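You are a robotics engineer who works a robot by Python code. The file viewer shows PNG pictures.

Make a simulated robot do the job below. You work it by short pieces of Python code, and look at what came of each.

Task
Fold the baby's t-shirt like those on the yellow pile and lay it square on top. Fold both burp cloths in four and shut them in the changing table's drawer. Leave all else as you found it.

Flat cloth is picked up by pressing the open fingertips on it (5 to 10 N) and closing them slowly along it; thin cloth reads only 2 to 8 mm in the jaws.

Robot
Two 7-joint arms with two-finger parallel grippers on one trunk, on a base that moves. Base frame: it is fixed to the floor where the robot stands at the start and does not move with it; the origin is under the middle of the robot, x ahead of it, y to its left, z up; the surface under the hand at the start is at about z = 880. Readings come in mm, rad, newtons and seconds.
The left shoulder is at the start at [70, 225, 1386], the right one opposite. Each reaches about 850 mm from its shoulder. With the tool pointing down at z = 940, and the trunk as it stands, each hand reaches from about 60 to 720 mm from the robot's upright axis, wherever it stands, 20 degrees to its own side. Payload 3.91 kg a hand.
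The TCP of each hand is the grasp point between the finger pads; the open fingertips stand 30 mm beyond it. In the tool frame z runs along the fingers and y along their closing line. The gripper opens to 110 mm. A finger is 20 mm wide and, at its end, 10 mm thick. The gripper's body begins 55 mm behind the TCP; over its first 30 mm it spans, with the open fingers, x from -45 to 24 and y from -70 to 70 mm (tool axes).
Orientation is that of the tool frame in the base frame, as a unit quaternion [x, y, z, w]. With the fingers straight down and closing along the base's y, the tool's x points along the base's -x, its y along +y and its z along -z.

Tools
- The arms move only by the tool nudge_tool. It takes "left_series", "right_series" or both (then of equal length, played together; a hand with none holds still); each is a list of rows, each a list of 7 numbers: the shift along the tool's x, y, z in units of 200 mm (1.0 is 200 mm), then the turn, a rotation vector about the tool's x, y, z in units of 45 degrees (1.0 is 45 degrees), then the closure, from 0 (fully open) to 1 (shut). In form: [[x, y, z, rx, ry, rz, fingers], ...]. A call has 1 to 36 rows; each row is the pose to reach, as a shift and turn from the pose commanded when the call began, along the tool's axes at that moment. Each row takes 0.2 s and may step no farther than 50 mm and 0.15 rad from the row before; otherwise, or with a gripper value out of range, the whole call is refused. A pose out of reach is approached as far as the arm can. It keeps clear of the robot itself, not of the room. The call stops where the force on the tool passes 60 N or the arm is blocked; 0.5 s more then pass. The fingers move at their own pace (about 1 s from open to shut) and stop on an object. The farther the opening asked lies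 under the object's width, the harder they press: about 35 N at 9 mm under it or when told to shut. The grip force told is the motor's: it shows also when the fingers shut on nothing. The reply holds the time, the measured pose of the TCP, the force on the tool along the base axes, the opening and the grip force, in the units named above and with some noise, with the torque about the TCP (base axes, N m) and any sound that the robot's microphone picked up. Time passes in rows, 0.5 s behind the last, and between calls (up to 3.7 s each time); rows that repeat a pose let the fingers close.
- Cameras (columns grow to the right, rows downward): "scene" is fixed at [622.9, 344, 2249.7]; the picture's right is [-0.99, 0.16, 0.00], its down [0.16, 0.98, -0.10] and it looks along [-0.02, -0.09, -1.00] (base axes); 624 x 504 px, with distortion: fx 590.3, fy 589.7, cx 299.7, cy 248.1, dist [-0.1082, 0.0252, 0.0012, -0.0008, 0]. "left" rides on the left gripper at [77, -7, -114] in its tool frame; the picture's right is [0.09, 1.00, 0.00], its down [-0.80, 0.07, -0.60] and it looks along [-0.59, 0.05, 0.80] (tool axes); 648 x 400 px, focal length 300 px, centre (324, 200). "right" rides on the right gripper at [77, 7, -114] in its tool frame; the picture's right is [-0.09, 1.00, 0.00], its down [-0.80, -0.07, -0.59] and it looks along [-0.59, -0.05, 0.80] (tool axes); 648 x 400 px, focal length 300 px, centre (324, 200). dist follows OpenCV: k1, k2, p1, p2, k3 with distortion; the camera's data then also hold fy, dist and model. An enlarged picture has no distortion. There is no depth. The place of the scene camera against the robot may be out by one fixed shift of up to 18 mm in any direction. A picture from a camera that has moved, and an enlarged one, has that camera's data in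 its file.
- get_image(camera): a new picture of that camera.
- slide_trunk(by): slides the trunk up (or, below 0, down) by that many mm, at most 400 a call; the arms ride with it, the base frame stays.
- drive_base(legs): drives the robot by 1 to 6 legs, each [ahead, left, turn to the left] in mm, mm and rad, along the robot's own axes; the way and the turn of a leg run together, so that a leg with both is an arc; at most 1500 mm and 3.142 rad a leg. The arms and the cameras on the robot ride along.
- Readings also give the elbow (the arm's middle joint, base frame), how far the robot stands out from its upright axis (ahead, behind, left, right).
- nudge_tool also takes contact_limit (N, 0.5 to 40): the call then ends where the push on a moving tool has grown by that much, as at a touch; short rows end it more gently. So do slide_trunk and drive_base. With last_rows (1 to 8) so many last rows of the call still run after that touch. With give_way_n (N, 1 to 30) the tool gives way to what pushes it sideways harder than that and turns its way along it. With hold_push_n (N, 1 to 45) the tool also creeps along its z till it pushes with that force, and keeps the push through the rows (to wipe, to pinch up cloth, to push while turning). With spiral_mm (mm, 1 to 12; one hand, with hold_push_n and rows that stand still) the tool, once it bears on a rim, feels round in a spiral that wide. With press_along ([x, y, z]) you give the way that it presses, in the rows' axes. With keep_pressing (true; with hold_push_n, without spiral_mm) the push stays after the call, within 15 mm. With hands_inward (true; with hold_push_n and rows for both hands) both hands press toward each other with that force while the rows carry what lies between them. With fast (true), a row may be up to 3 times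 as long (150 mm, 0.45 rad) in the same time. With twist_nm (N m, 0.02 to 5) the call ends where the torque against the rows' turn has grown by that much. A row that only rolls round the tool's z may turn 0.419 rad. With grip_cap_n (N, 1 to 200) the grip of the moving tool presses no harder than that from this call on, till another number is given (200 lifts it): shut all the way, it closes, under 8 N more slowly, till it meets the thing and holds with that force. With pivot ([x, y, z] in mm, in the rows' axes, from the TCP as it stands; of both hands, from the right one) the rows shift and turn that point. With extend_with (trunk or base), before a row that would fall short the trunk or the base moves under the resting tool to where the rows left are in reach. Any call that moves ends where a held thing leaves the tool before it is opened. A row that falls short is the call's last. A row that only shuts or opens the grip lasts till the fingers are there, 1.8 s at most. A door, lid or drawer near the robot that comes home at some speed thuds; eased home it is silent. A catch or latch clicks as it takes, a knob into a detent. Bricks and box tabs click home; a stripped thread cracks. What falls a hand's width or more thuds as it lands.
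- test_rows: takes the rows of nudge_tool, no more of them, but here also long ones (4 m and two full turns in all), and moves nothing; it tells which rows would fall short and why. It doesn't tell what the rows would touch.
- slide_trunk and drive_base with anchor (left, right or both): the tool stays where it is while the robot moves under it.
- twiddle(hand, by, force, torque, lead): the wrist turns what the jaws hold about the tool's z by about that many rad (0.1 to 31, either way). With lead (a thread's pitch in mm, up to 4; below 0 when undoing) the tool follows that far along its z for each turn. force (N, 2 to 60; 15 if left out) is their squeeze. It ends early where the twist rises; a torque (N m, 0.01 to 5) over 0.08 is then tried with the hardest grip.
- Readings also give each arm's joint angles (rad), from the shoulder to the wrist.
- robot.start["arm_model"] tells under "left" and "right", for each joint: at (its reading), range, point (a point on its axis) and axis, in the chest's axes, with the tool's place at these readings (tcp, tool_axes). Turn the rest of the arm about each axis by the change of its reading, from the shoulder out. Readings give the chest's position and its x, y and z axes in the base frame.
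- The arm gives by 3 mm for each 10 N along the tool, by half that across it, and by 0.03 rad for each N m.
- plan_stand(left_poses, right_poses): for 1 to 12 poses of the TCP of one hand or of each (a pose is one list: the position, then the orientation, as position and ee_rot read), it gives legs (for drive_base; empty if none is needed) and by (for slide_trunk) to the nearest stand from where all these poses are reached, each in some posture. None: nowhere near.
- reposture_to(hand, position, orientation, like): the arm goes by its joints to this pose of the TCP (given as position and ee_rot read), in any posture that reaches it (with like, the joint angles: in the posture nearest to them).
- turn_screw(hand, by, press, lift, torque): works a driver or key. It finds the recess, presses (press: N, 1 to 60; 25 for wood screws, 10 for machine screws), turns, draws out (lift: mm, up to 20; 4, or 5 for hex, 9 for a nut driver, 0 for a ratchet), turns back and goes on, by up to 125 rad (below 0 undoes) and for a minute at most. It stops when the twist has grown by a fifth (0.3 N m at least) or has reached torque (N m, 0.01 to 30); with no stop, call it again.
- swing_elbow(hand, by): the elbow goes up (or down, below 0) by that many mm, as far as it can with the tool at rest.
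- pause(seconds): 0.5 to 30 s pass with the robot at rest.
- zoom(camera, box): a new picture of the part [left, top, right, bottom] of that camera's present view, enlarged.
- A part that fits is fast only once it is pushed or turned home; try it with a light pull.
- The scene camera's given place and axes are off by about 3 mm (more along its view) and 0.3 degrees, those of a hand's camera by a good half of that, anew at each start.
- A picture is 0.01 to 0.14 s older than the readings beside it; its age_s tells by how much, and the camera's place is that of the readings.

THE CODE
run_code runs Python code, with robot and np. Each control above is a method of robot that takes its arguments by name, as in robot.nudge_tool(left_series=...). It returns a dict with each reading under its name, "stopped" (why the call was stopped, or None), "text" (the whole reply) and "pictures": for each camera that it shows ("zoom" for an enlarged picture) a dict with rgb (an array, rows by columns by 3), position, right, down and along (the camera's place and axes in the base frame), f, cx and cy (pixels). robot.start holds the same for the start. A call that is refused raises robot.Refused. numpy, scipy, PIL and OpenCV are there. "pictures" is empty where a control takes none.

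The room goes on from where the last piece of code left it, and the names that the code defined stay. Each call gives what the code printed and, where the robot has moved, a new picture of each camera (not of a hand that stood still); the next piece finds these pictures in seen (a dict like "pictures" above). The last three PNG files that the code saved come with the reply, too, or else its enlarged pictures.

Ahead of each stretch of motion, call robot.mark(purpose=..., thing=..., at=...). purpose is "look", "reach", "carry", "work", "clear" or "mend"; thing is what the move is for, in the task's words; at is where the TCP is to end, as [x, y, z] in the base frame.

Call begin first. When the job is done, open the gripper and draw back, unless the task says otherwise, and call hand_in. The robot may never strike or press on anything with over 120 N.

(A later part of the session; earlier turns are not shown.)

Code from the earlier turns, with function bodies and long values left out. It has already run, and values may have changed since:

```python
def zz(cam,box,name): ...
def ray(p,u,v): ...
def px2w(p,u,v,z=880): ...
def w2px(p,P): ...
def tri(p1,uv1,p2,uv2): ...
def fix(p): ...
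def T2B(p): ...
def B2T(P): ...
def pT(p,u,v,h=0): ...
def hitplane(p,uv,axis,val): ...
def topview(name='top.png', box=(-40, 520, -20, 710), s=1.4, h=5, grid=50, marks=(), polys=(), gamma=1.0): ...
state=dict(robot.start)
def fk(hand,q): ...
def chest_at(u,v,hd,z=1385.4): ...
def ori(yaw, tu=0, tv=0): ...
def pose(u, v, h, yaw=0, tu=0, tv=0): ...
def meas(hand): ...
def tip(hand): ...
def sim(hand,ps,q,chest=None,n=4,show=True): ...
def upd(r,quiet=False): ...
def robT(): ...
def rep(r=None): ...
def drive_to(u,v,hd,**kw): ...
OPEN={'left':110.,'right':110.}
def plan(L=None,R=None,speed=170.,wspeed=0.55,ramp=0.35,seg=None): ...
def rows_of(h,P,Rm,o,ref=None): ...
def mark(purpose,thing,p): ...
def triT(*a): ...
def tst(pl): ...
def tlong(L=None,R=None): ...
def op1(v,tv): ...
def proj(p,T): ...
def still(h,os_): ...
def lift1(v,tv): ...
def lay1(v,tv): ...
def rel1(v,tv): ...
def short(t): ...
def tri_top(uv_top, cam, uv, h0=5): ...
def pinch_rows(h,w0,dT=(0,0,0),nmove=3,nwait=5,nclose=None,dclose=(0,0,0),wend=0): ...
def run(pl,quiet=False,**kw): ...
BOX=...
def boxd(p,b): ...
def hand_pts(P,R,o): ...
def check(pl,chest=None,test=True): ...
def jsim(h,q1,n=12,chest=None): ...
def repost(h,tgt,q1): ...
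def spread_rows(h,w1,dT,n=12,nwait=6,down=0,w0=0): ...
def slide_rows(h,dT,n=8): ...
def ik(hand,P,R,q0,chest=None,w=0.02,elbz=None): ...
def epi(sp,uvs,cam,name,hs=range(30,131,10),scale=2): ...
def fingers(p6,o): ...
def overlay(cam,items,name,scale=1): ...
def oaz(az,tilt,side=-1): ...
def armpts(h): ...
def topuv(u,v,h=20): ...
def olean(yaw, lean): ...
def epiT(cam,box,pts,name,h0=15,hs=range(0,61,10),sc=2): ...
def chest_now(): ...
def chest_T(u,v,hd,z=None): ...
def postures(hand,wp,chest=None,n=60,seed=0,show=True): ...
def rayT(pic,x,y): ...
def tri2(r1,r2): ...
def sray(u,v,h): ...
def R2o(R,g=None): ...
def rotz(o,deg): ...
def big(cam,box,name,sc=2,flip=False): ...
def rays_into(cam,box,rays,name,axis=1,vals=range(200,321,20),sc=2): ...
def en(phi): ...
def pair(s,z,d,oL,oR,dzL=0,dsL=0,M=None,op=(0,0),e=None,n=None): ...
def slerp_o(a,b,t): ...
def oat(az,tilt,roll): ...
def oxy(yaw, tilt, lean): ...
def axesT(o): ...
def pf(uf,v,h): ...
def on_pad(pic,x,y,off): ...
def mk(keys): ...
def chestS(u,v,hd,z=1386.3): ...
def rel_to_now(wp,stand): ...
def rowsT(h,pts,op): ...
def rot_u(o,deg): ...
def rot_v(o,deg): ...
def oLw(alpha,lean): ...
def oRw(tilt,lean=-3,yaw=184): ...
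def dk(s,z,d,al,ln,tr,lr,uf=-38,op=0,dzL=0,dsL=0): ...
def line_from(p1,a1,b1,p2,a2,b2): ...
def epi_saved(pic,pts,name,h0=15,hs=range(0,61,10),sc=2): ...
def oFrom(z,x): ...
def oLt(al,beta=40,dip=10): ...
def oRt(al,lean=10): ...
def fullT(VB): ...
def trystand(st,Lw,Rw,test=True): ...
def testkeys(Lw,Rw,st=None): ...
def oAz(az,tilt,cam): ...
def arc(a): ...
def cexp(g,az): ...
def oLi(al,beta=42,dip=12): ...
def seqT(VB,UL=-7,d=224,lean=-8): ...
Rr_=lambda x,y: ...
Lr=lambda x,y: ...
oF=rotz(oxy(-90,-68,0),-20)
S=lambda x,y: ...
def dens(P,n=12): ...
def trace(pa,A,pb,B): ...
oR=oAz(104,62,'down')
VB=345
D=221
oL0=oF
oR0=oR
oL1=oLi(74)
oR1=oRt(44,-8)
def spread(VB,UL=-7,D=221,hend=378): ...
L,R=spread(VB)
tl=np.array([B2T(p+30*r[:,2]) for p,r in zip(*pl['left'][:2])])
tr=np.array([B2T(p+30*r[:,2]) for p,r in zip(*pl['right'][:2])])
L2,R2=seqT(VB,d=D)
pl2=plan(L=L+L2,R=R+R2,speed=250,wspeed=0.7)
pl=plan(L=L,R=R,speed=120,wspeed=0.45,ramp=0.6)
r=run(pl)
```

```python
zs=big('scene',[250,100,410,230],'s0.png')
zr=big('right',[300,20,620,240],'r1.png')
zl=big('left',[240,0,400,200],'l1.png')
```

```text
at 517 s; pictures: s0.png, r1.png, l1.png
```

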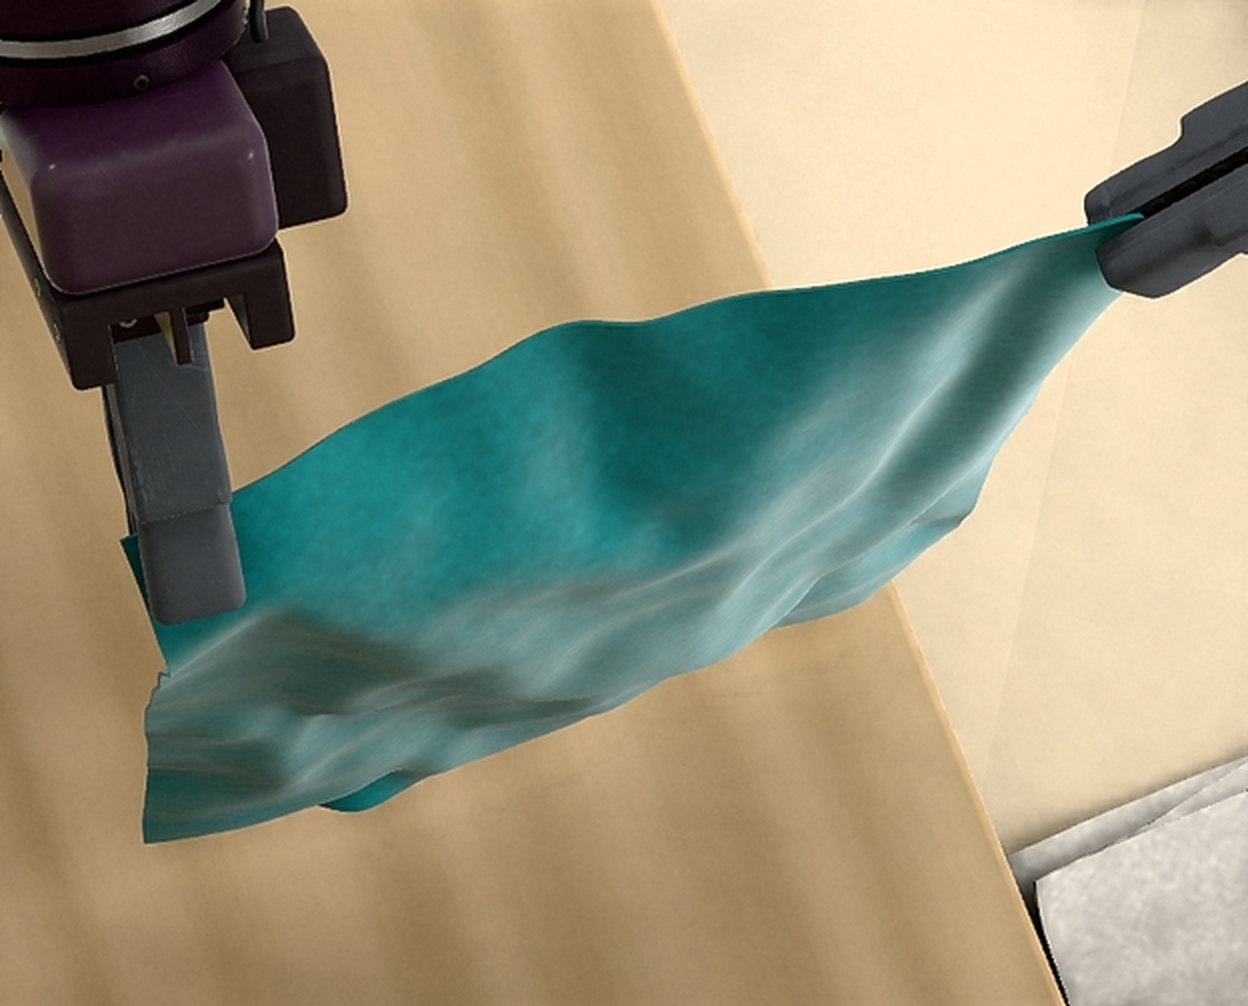

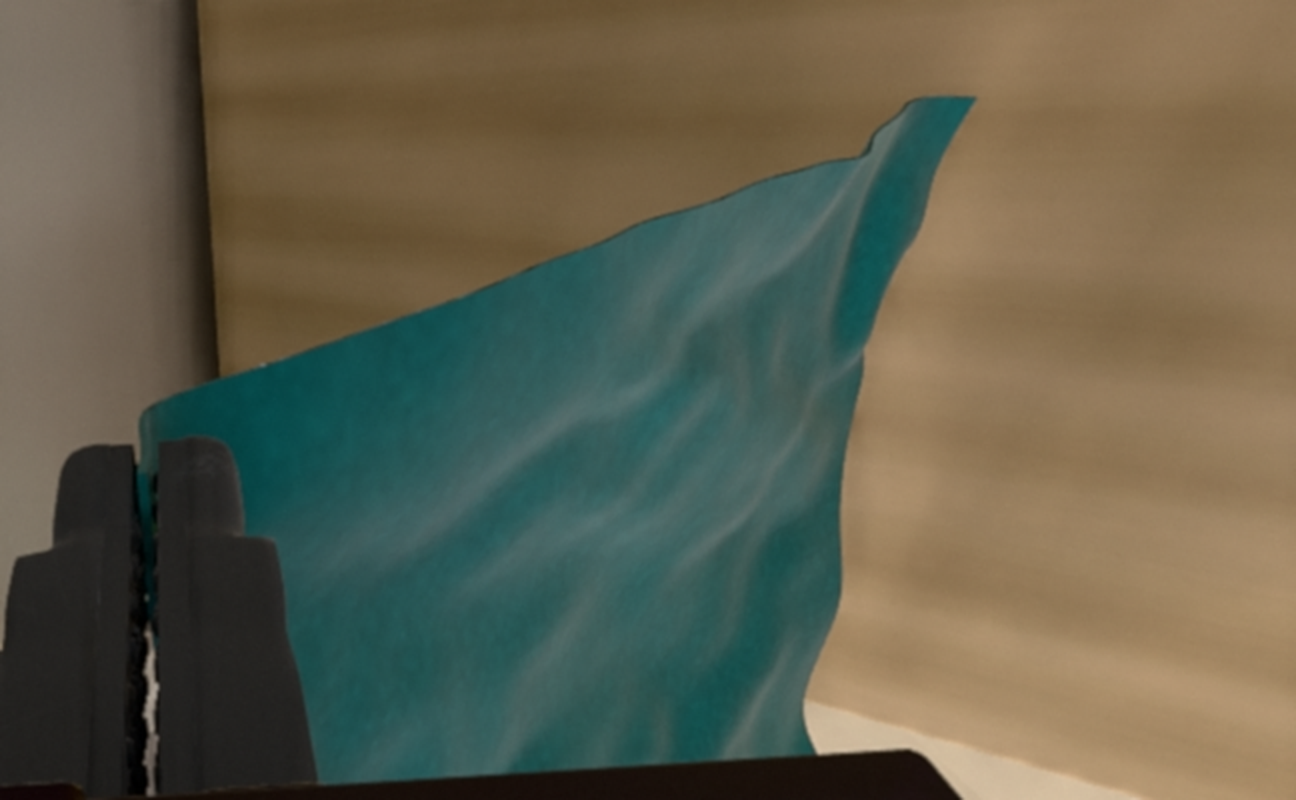

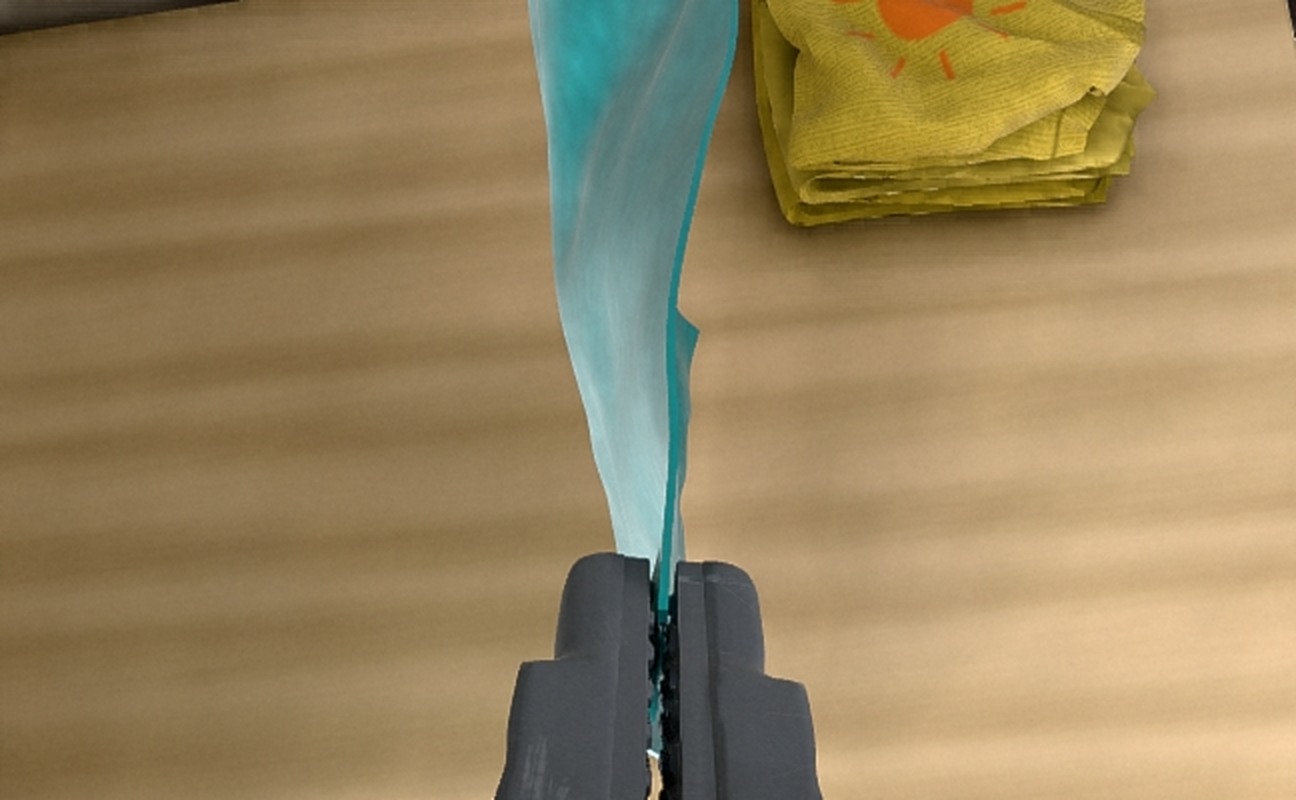

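```python
X,e=tri2(rayT(zr,976/2,97/2),rayT(zl,699/2,331/2)); print('far bottom',X.round(1),round(e,1))
X,e=tri2(rayT(zr,912/2,99/2),rayT(zs,146/2,842/2)); print('far bulge',X.round(1),round(e,1))
for h in (30,35,40): print(h,pT(zs,963/2,521/2,h).round(1), pT(zs,146/2,842/2,h+25).round(1))
print('top far corner',pT(zs,121/2,541/2,388).round(1),'top near',pT(zs,1143/2,215/2,396).round(1))
```

```text
far bottom [239.1 309.3  47.4] 0.3
far bulge [242.  320.2  69.3] 2.3
30 [-23.3 309.8  30. ] [243. 318.  55.]
35 [-22.3 310.7  35. ] [243.1 318.8  60. ]
40 [-21.3 311.6  40. ] [243.1 319.7  65. ]
top far corner [226.9 310.1 388. ] top near [-10.8 323.9 396. ]
at 517 s; pictures: none, as the robot has not moved
```

```python
VB=345; D=222
L2,R2=seqT(VB,UL=-8,d=D)
L1,R1=L2[:5],R2[:5]
pl=plan(L=L1,R=R1,speed=110,ramp=0.5)
if check(pl):
    mark('work','teal burp cloth, first fold',L1[-1])
    r=run(pl)
```

```text
left 17 rows; err [0. 0.] table 1000000000 {} end elbow [-409.  583.  582.] q [ 1.9   0.5  -2.55  1.82  0.04 -0.18 -1.43]
right 17 rows; err [0. 0.] table 191 {} end elbow [115.  64. 381.] q [ 1.02  0.6  -1.03  1.23 -0.83 -0.37 -0.5 ]
between arms (195, 'hand', 'wrist', 16)
every row is in reach
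  > left joints allow a turn about the tool's z of: [1.571, -5.934]
  > right joints allow a turn about the tool's z of: [4.712, -3.316]
  > stops so far: 1
left tip [ -7.2 534.  166.5] yaw 163 tu -47 tv 2 open 2.0 grip 34.9 F [ 3.4 -1.1  0.6] elb [-466.  601.  513.] q [ 1.63  0.72 -2.13  1.83 -0.23 -0.21 -1.68]
right tip [214.9 532.7 165.4] yaw 175 tu -10 tv -40 open 2.0 grip 35.3 F [-0.7  1.3 -1. ] elb [113.  59. 384.] q [ 1.01  0.62 -1.03  1.26 -0.83 -0.37 -0.49]
t 521.8 robot [-368.9   96.9   48.2] chest z 1387.4
at 522 s; pictures: scene, right, left
```

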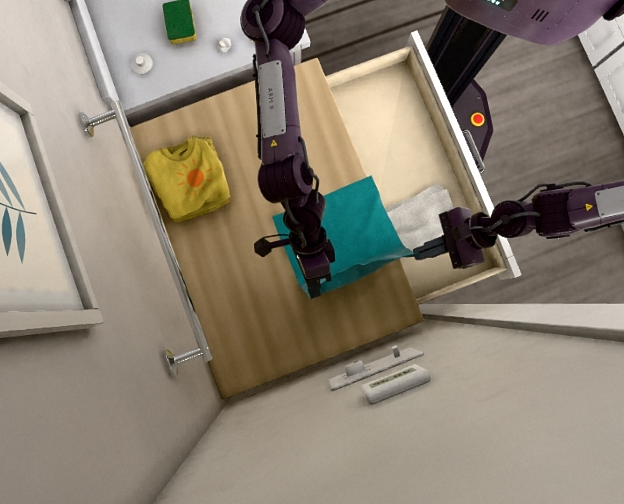

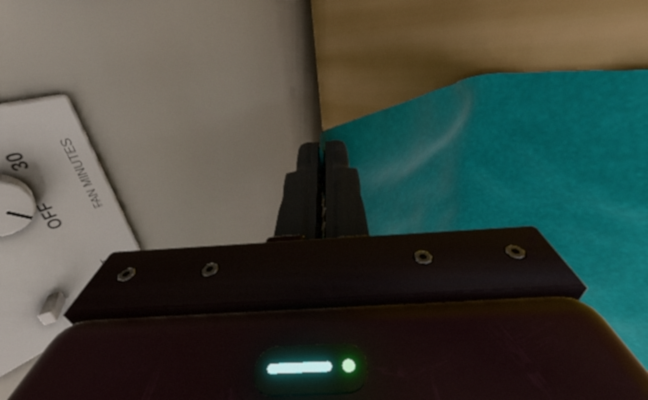

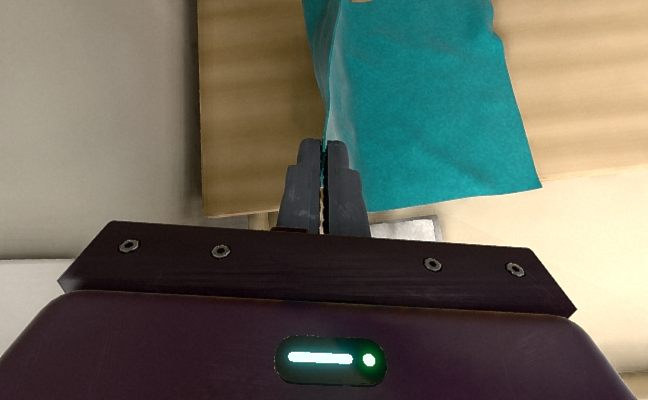

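```python
topview('t0.png',box=(-80,300,280,620),s=3,h=2,grid=20)
zl=big('left',[330,0,640,240],'l1.png')
pL=robot.get_image(camera='left')['pictures']['left']
print(pT(pL,541,188,1).round(1),pT(pL,370,211,1).round(1),pT(pL,500,37,2).round(1),pT(pL,492,0,2).round(1))
pR=robot.get_image(camera='right')['pictures']['right']
print(pT(pR,647,69,2).round(1),pT(pR,490,73,2).round(1))
```

```text
[-13.4 319.3   1. ] [-18.3 496.9   1. ] [164.8 325.6   2. ] [214.  324.9   2. ]
[237.4 410.4   2. ] [235.5 497.4   2. ]
at 522 s; pictures: t0.png, l1.png
```

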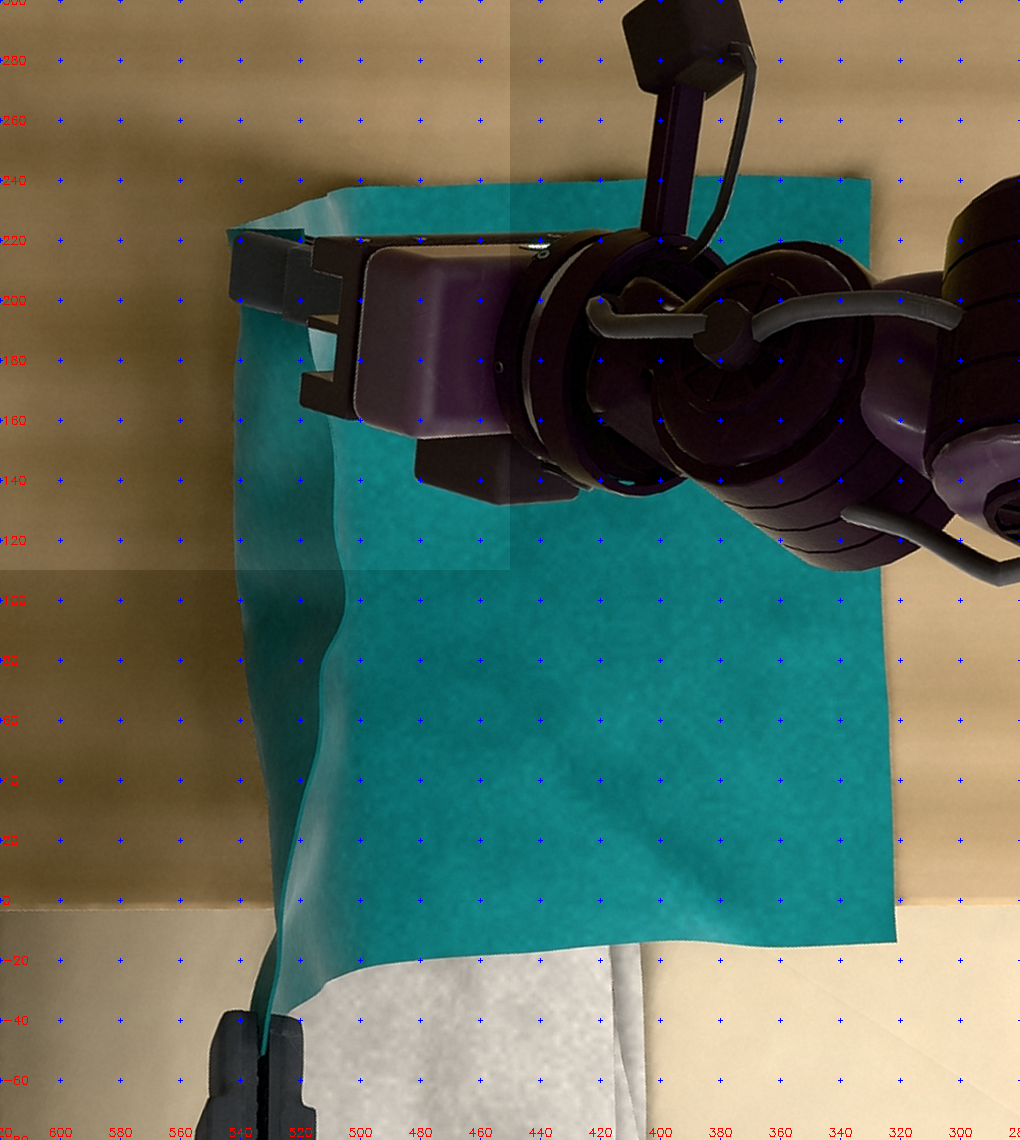

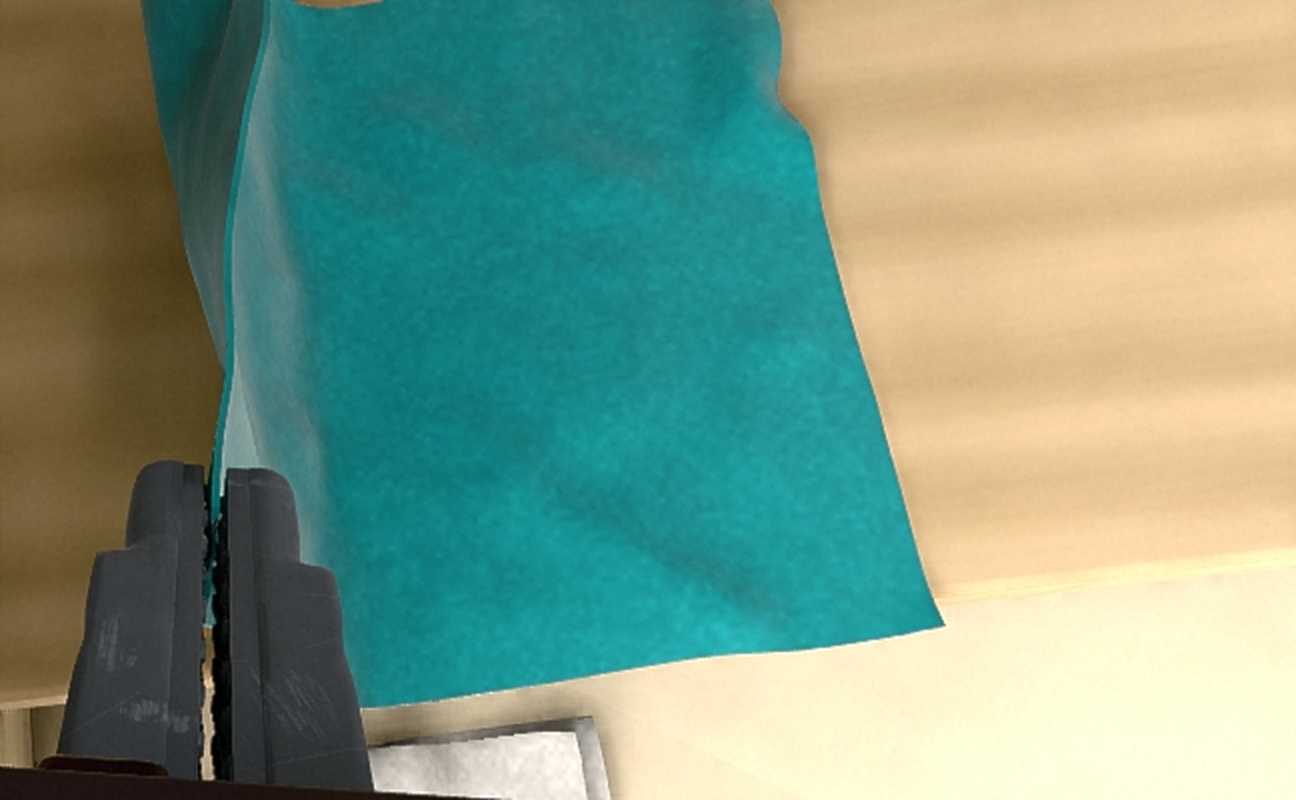

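```python
ks=[(445,236,76,48,0.0,-8),(375,302,75,46,0.4,-8),(343,332,74,44,1.0,-9),(372,304,75,46,1,-9),(440,243,76,48,1,-9),(530,168,74,50,1,-9)]
L=[(ul,v,z+3.5*k)+oLi(a)+(0,) for v,z,a,b,k,ul in ks]; R=[(ul+222,v,z-3.5*k)+oRt(b,-8)+(0,) for v,z,a,b,k,ul in ks]
pl=plan(L=L,R=R,speed=130,ramp=0.4,seg=[None,None,0.6,0.7,None,None])
if check(pl):
    mark('mend','teal burp cloth, first fold',L[-1])
    r=run(pl)
    topview('t0.png',box=(-80,300,280,620),s=3,h=2,grid=20)
```

```text
left 25 rows; err [0. 0.] table 1000000000 {} end elbow [-463.  604.  516.] q [ 1.64  0.72 -2.14  1.84 -0.24 -0.22 -1.67]
right 25 rows; err [0. 0.] table 189 {} end elbow [118.  59. 383.] q [ 1.01  0.62 -1.05  1.27 -0.82 -0.36 -0.48]
between arms (195, 'hand', 'wrist', 24)
every row is in reach
  > left joints allow a turn about the tool's z of: [1.571, -5.934]
  > right joints allow a turn about the tool's z of: [4.538, -3.316]
  > stops so far: 1
left tip [ -9.4 529.7 171.3] yaw 163 tu -47 tv 2 open 2.0 grip 35.2 F [1.9 0.9 0.3] elb [-469.  602.  514.] q [ 1.63  0.73 -2.12  1.85 -0.26 -0.22 -1.67]
right tip [211.8 530.4 164.3] yaw 175 tu -10 tv -40 open 2.0 grip 35.0 F [-1.1  0.2 -0.3] elb [111.  55. 380.] q [ 0.99  0.62 -1.    1.27 -0.83 -0.38 -0.5 ]
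t 527.6 robot [-368.9   96.9   48.2] chest z 1388.1
at 528 s; pictures: scene, left, t0.png
```

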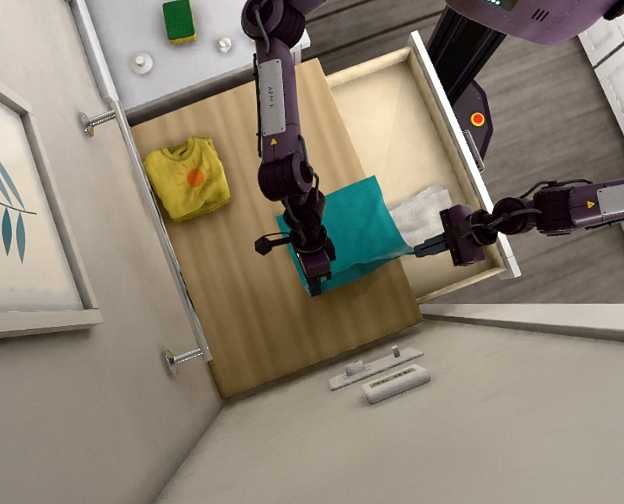

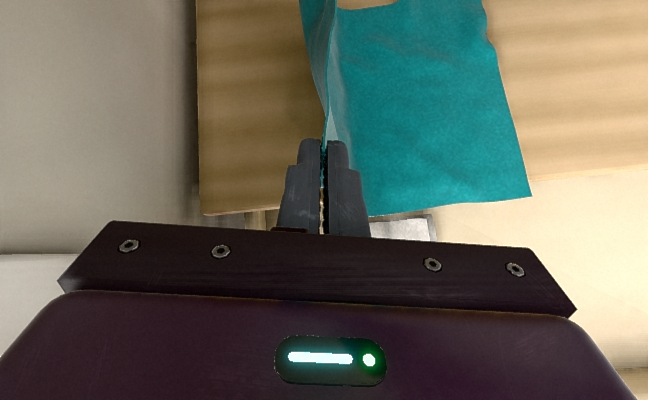

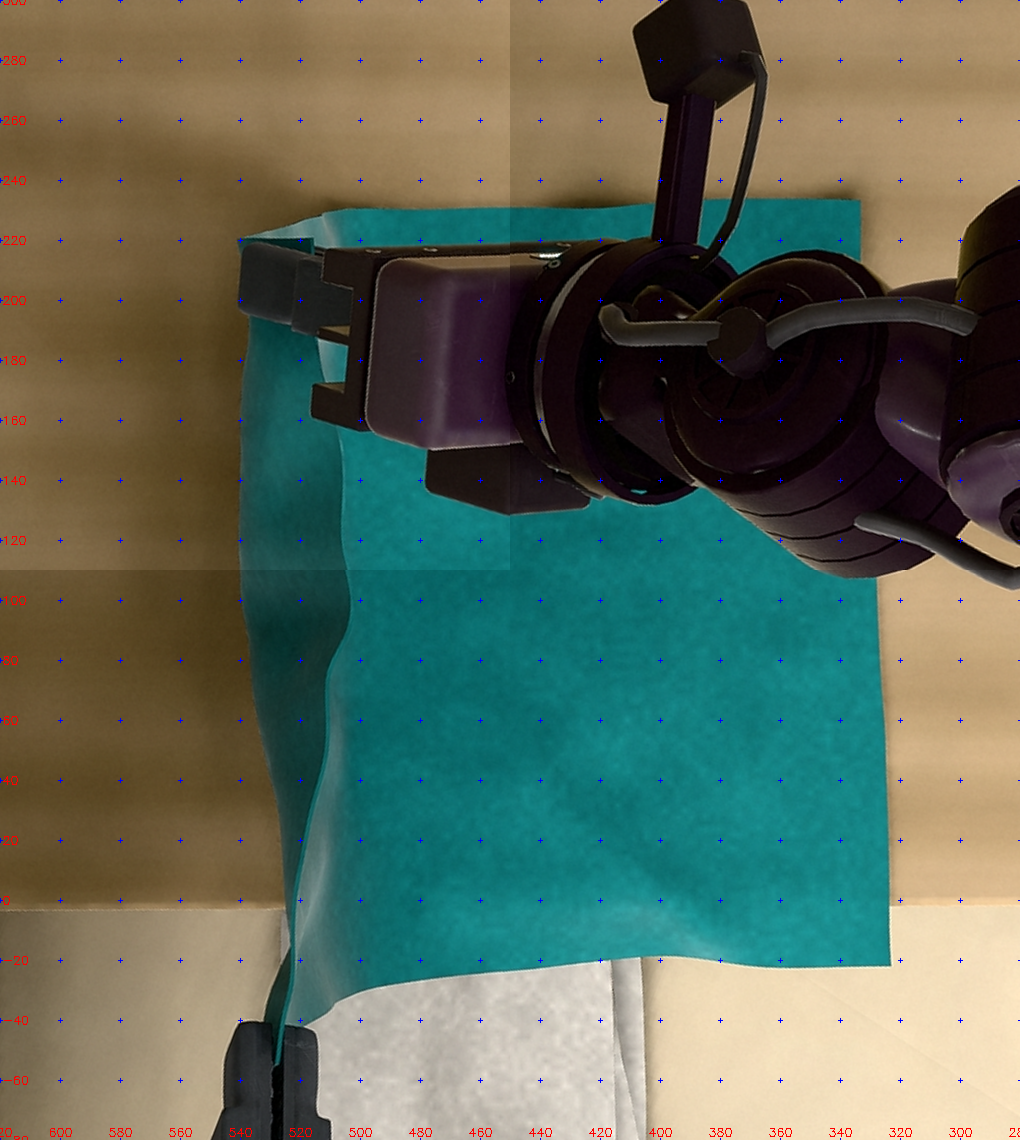

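```python
ks=[(170,148,68,50,0.15),(120,120,60,48,0.4),(70,72,52,45,0.7),(34,36,46,45,0.9),(17,17,42,45,1)]
L=[(-9+4*k,326+s+3*(1-k),z+2*(1-k))+oLi(a)+(0,) for s,z,a,b,k in ks]; R=[(213+4*k,339+s-5*(1-k),z-1*(1-k))+oRt(b,-8)+(0,) for s,z,a,b,k in ks]
pl=plan(L=L,R=R,speed=100,ramp=0.5)
if check(pl):
    mark('work','teal burp cloth, first fold',L[-1])
    r=run(pl)
    topview('t0.png',box=(-80,300,260,600),s=3,h=2,grid=20)
```

```text
left 15 rows; err [0. 0.] table 1000000000 {} end elbow [-288.  500.  393.] q [ 1.22 -0.   -2.39  1.63  0.06 -1.18 -1.9 ]
right 15 rows; err [0. 0.] table 33 {} end elbow [ 93. -89. 358.] q [ 0.5   0.99 -1.05  1.47 -0.3  -0.09 -0.69]
between arms (170, 'hand', 'wrist', 13)
every row is in reach
  > left joints allow a turn about the tool's z of: [1.92, -5.934]
  > right joints allow a turn about the tool's z of: [5.061, -2.618]
  > stops so far: 1
left tip [ -5.3 343.8  16.3] yaw 141 tu -51 tv -30 open 2.0 grip 35.0 F [ 2.6 -0.8  0.5] elb [-294.  499.  393.] q [ 1.22  0.   -2.39  1.63  0.07 -1.18 -1.91]
right tip [217.9 355.2  16.2] yaw 174 tu -12 tv -45 open 2.0 grip 34.9 F [-0.8  2.6 -0.9] elb [ 89. -92. 358.] q [ 0.49  0.99 -1.04  1.47 -0.31 -0.1  -0.7 ]
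t 532.0 robot [-368.9   96.9   48.2] chest z 1388.1
at 532 s; pictures: scene, right, left, t0.png
```

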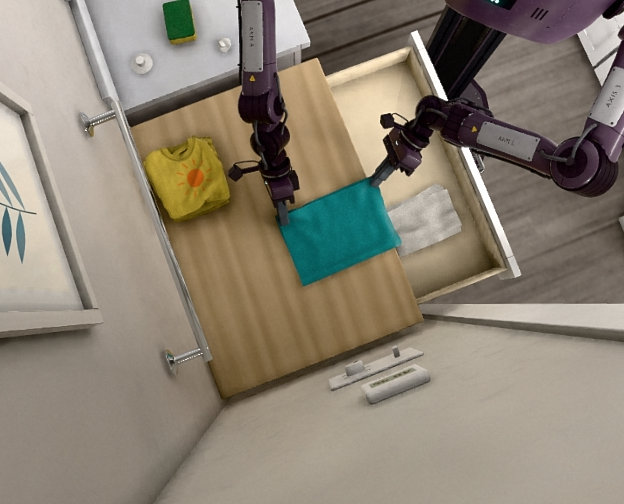

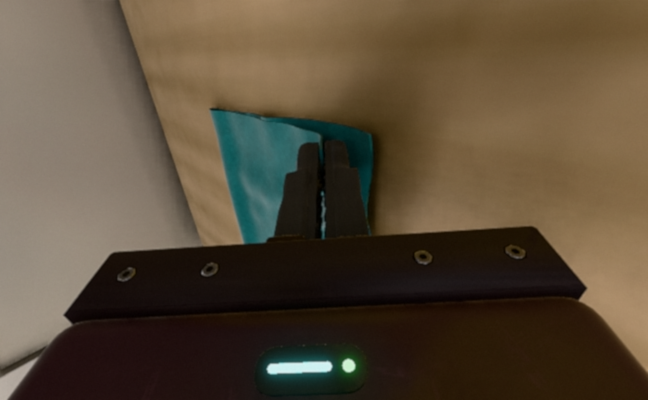

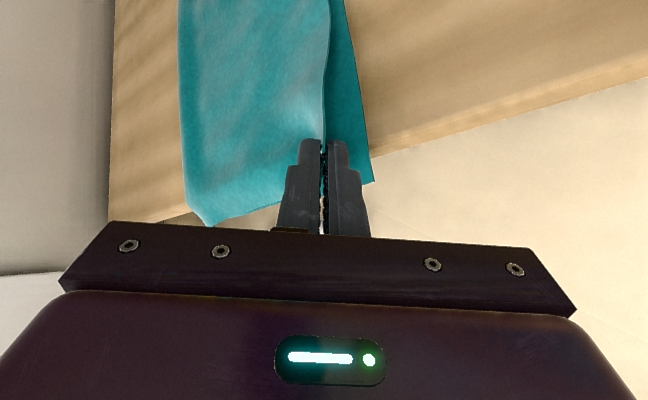

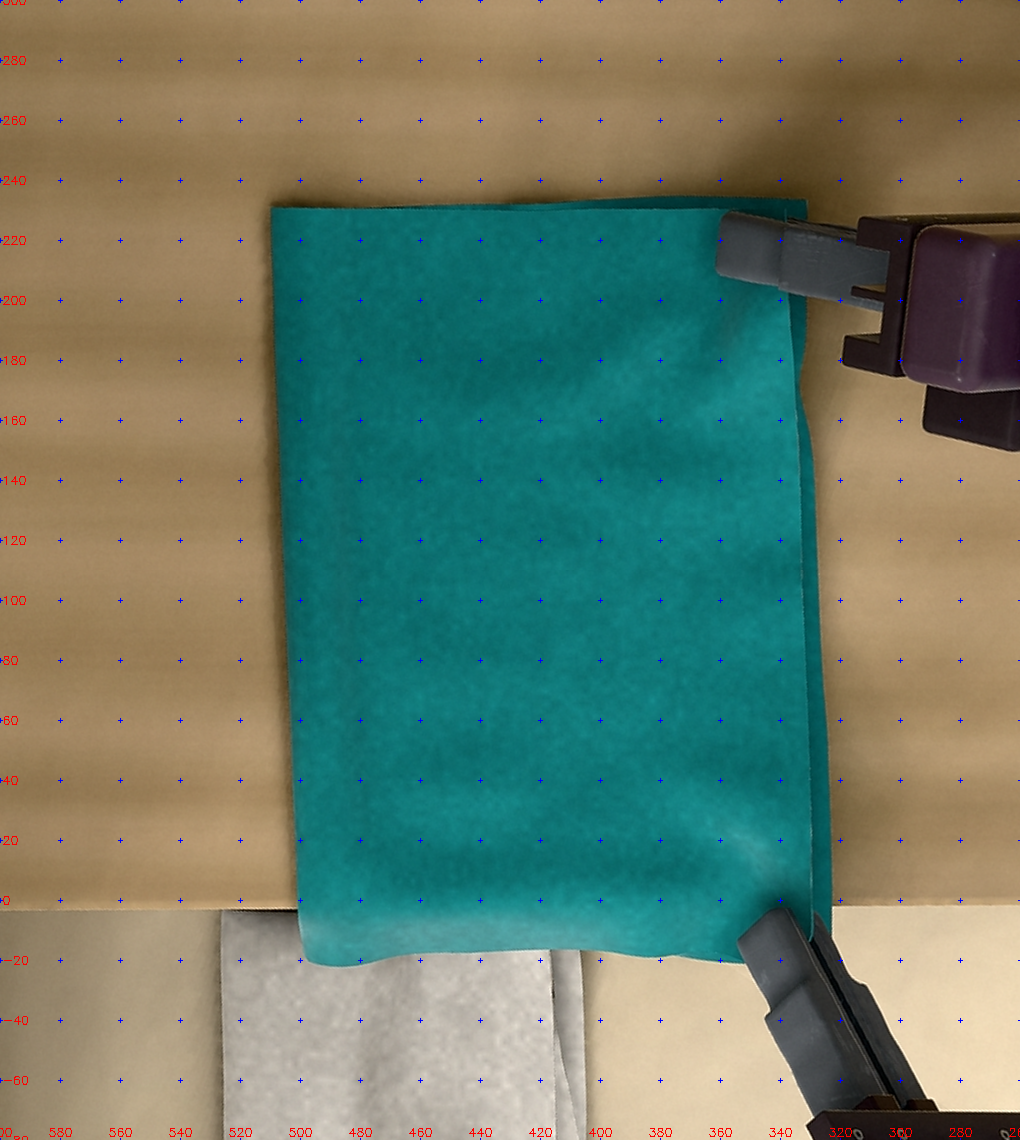

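```python
print(BOX)
print({k:v for k,v in state.items() if 'out' in k or 'stand' in k})
zl=big('left',[150,90,400,250],'l1.png')
```

```text
{'wallL': ((-119, 687, -900), (520, 836, 1500)), 'wallB': ((492, -900, -900), (600, 836, 1500)), 'rail': ((420, 105, 370), (492, 580, 400)), 'switch': ((95, 655, 340), (258, 690, 470)), 'hygro': ((125, 662, 540), (220, 690, 680)), 'vanity': ((0, -700, -900), (492, -25, 40)), 'drawerfront': ((-270, 10, -130), (-236, 672, -25)), 'handle': ((-311, 285, -84), (-268, 398, -70))}
{'stands out': [590.0, 260.0, 290.0, 540.0], "left joints allow a turn about the tool's z of": [1.92, -5.934], "right joints allow a turn about the tool's z of": [5.061, -2.618]}
at 532 s; pictures: l1.png
```

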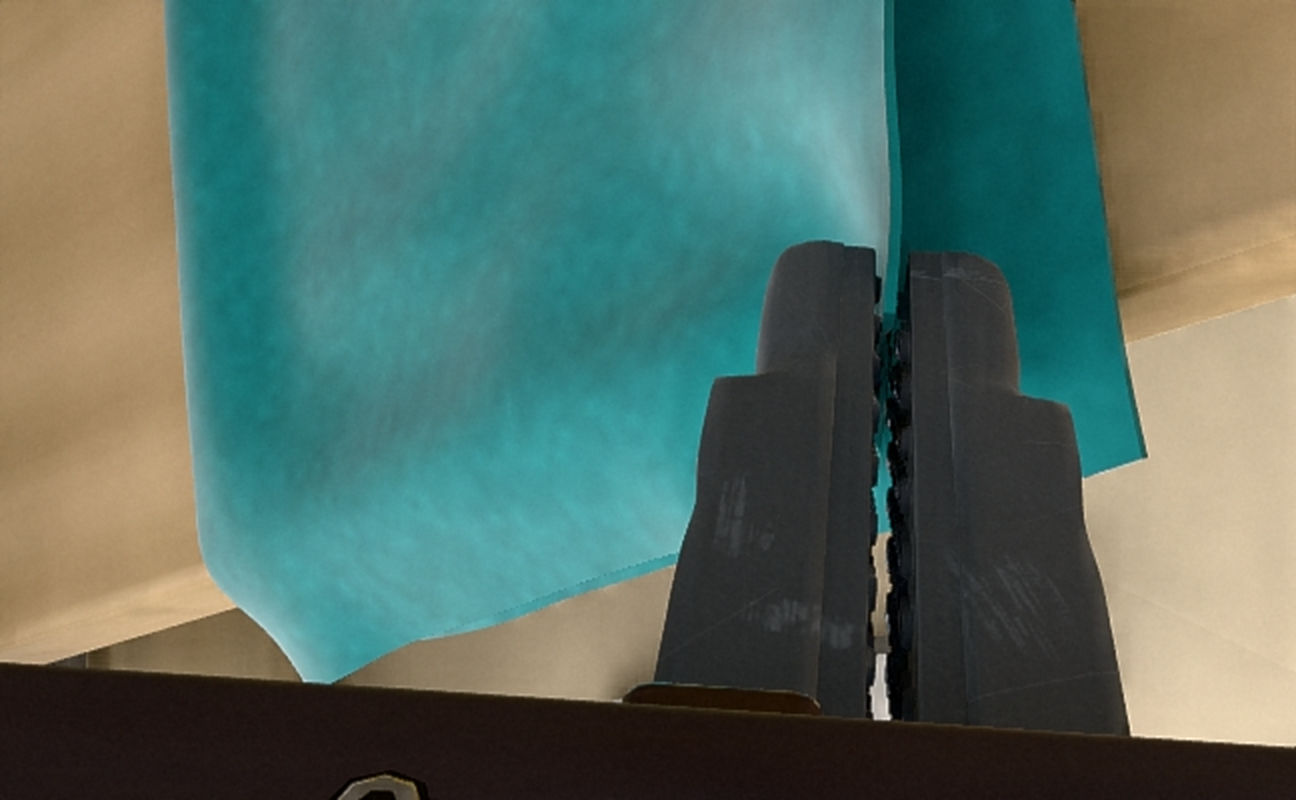

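```python
def oL2(t): return oxy(-90,-t,0)
def oR2(t): return oxy(90,t,0)
print(axesT(oL2(66)),axesT(oR2(66)))
def stage2(vL,vR,vc,UB=-160,F=-110):
    dv=vc-(vL+vR)/2
    ks=[(-50,0,20,66),(-8,0,0,66),(-8,0,100,55),(-20,0,235,40),(-110,0.3,262,35),(UB-20,1,F+300,30),(UB-10,1,F+236,30),(UB+85,1,F+148,30),(UB+138,1,F+114,30),(UB+76,1,F+68,33),(UB+30,1,F+36,35)]
    return [(u,vL+dv*k,h)+oL2(t)+(0,) for u,k,h,t in ks],[(u,vR+dv*k,h)+oR2(t)+(0,) for u,k,h,t in ks]
Lw,Rw=stage2(485,340,260)
tl=tip('left'); tr=tip('right')
Lrel=[(tl[0]-35,tl[1]-35,100)+oLi(42)+(20,)]; Rrel=[(tr[0]-10,tr[1]-45,100)+oRt(45,-8)+(20,)]
for st in [(-520,300,10),(-520,280,5),(-540,290,8),(-500,280,10)]:
    Lx=Lrel+[rel_to_now(w,st) for w in Lw]; Rx=Rrel+[rel_to_now(w,st) for w in Rw]
    print(st,testkeys(Lx,Rx))
```

```text
[array([0., 1., 0.]), array([0.41, 0.  , 0.91]), array([ 0.91,  0.  , -0.41])] [array([-0., -1.,  0.]), array([-0.41,  0.  , -0.91]), array([ 0.91,  0.  , -0.41])]
(-520, 300, 10) left hand would fall short: row 7, 8 (row 7: the arm would meet the other arm; short by 83.0 mm and 0.052 rad; another posture of the arm reaches the last pose; with extend_with the robot looks for a place from which the rows are in reach)
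right hand would fall short: row 6, 7, 8 (row 6: the arm would meet the robot's body; short by 87.0 mm and 0.07 rad; another posture of the arm reaches the last pose; with extend_with the robot looks for a place from which the rows are in reach)
(-520, 280, 5) left hand would fall short: row 7, 8, 9 (row 7: the arm would meet the other arm; short by 72.0 mm and 0.052 rad; another posture of the arm reaches the last pose; with extend_with the robot looks for a place from which the rows are in reach)
right hand would fall short: row 6, 7, 8 (row 6: the arm would meet the robot's body; short by 77.0 mm and 0.052 rad; the last pose is in reach with the trunk moved by -150.0 mm; with extend_with the robot looks for a place from which the rows are in reach)
(-540, 290, 8) left hand would fall short: row 7, 8 (row 7: the arm would meet the other arm; short by 8.0 mm and 0.0 rad; another posture of the arm reaches the last pose; with extend_with the robot looks for a place from which the rows are in reach)
right hand would fall short: row 6, 7, 8 (row 6: the arm would meet the robot's body; short by 56.0 mm and 0.052 rad; the last pose is in reach with the trunk moved by 50.0 mm; with extend_with the robot looks for a place from which the rows are in reach)
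(-500, 280, 10) left hand would fall short: row 7, 8 (row 7: the arm would meet the other arm; short by 127.0 mm and 0.105 rad; another posture of the arm reaches the last pose; with extend_with the robot looks for a place from which the rows are in reach)
right hand would fall short: row 5, 6, 7, 8 (row 5: the arm would meet the robot's body; short by 81.0 mm and 0.157 rad; another posture of the arm reaches the last pose; with extend_with the robot looks for a place from which the rows are in reach)
at 532 s; pictures: scene
```

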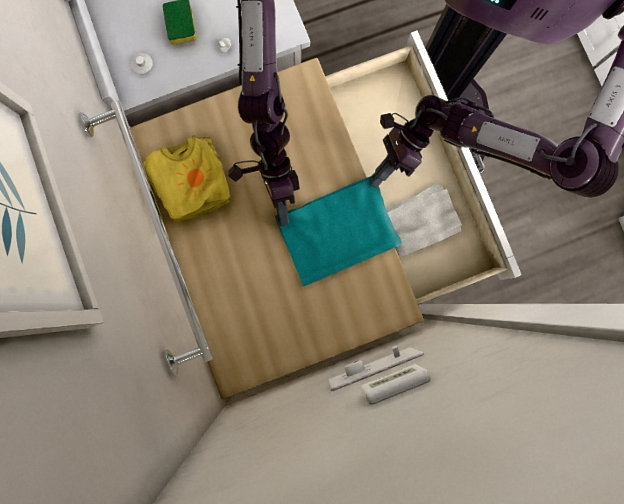

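```python
def stage2(vL,vR,vc,UB=-160,F=-110):
    dv=vc-(vL+vR)/2
    ks=[(-50,0,20,66),(-8,0,0,66),(-6,0,100,52),(-12,0,225,35),(-70,0.2,240,28),(UB+30,0.7,F+310,25),(UB-10,1,F+260,25),(UB-5,1,F+236,26),(UB+85,1,F+148,30),(UB+138,1,F+114,30),(UB+76,1,F+68,33),(UB+30,1,F+36,35)]
    return [(u,vL+dv*k,h)+oL2(t)+(0,) for u,k,h,t in ks],[(u,vR+dv*k,h)+oR2(t)+(0,) for u,k,h,t in ks]
Lw,Rw=stage2(485,340,260)
for st in [(-560,300,5),(-590,300,5),(-590,320,0),(-620,310,3)]:
    Lx=Lrel+[rel_to_now(w,st) for w in Lw]; Rx=Rrel+[rel_to_now(w,st) for w in Rw]
    print(st,testkeys(Lx,Rx))
```

```text
(-560, 300, 5) every row is in reach
(-590, 300, 5) every row is in reach
(-590, 320, 0) every row is in reach
(-620, 310, 3) every row is in reach
at 532 s; pictures: scene
```

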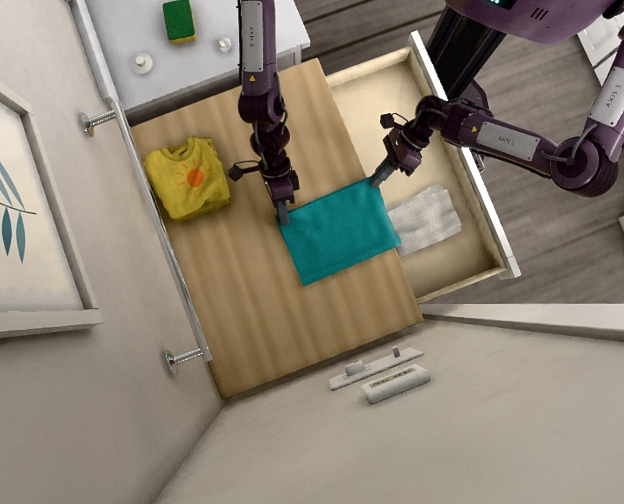

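```python
a=oLi(42); b=oRt(45,-8)
L=[(-5.3,341,16.5)+a+(0,),(-5.6,340.5,16.5)+a+(9,),(-7,339,17.5)+a+(11,),(-16,325,25)+a+(12,),(-33,305,50)+a+(18,),(-45,305,105)+a+(28,)]
R=[(219,352.5,16.5)+b+(0,),(219,352,16.5)+b+(9,),(219,350,17.5)+b+(11,),(217,335,27)+b+(12,),(212,317,50)+b+(18,),(195,310,110)+b+(28,)]
pl=plan(L=L,R=R,speed=110,ramp=0.25,seg=[0.3,0.3,0.6,0.5,None,None])
if check(pl):
    mark('clear','teal burp cloth',L[-1])
    r=run(pl)
    topview('t0.png',box=(-80,300,260,600),s=3,h=2,grid=20)
```

```text
left 15 rows; err [0. 0.] table 1000000000 {} end elbow [-313.  526.  407.] q [ 1.26  0.13 -2.23  1.98 -0.01 -1.41 -2.01]
right 15 rows; err [0. 0.] table 33 {} end elbow [  97. -153.  430.] q [ 0.45  1.31 -0.96  1.86 -0.35 -0.15 -0.51]
between arms (170, 'hand', 'wrist', 0)
every row is in reach
  > left joints allow a turn about the tool's z of: [2.443, -6.283]
  > right joints allow a turn about the tool's z of: [4.363, -2.443]
  > stops so far: 1
left tip [-44.6 304.5 105.6] yaw 140 tu -51 tv -30 open 26.5 grip 0.1 F [-0.3  0.2 -1.7] elb [-317.  525.  406.] q [ 1.25  0.13 -2.22  1.98 -0.06 -1.42 -1.98]
right tip [196.  309.7 109.9] yaw 174 tu -11 tv -45 open 26.7 grip 0.0 F [0.3 0.4 0.6] elb [  92. -154.  432.] q [ 0.43  1.32 -0.95  1.86 -0.35 -0.14 -0.5 ]
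t 536.7 robot [-368.9   96.9   48.2] chest z 1388.1
at 537 s; pictures: scene, right, left, t0.png
```

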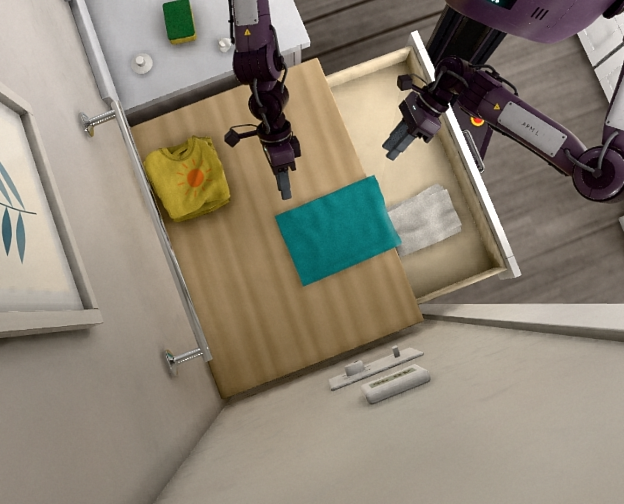

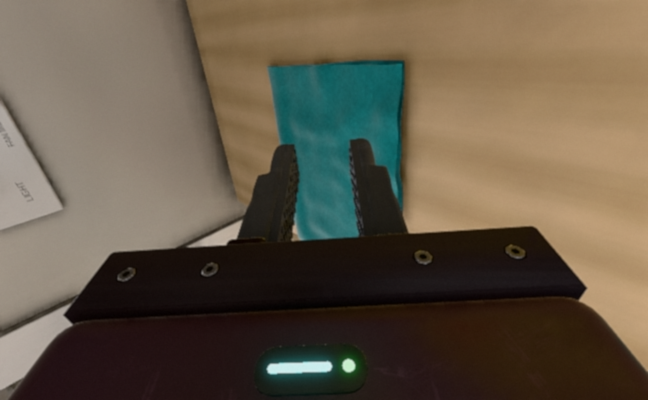

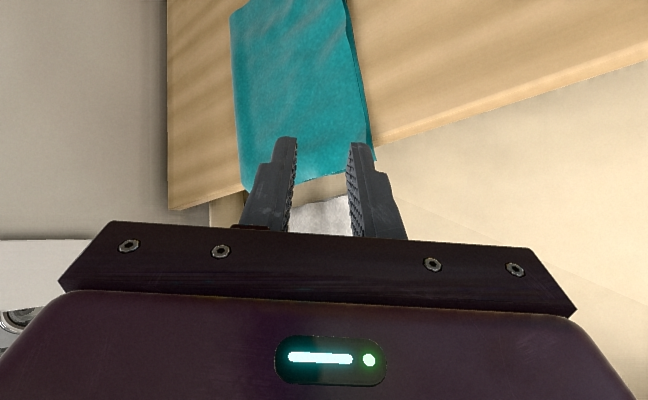

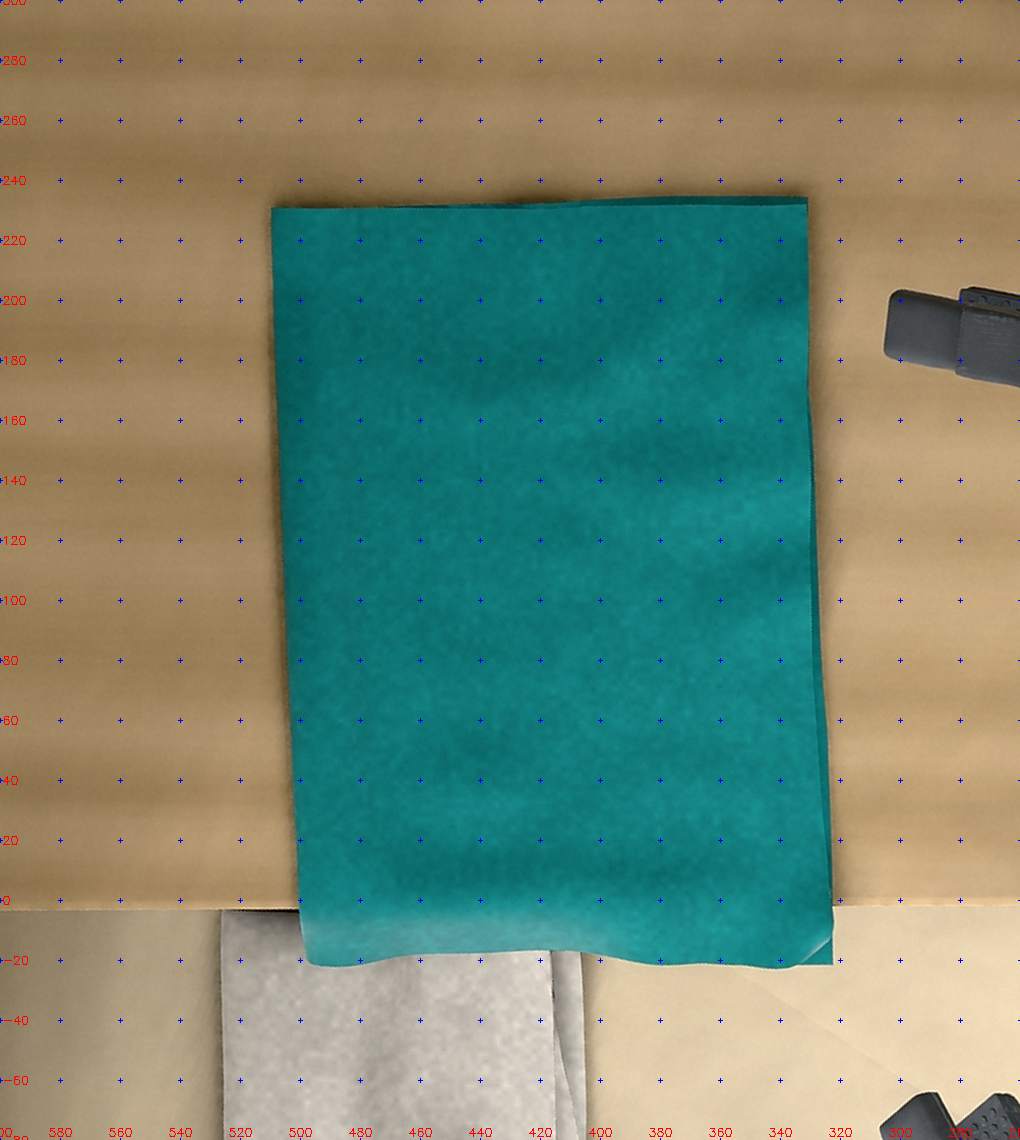

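```python
zl=big('left',[230,110,400,220],'l1.png')
zs=big('scene',[360,165,420,255],'s0.png')
zr=big('right',[270,150,420,250],'r1.png')
```

```text
at 537 s; pictures: l1.png, s0.png, r1.png
```

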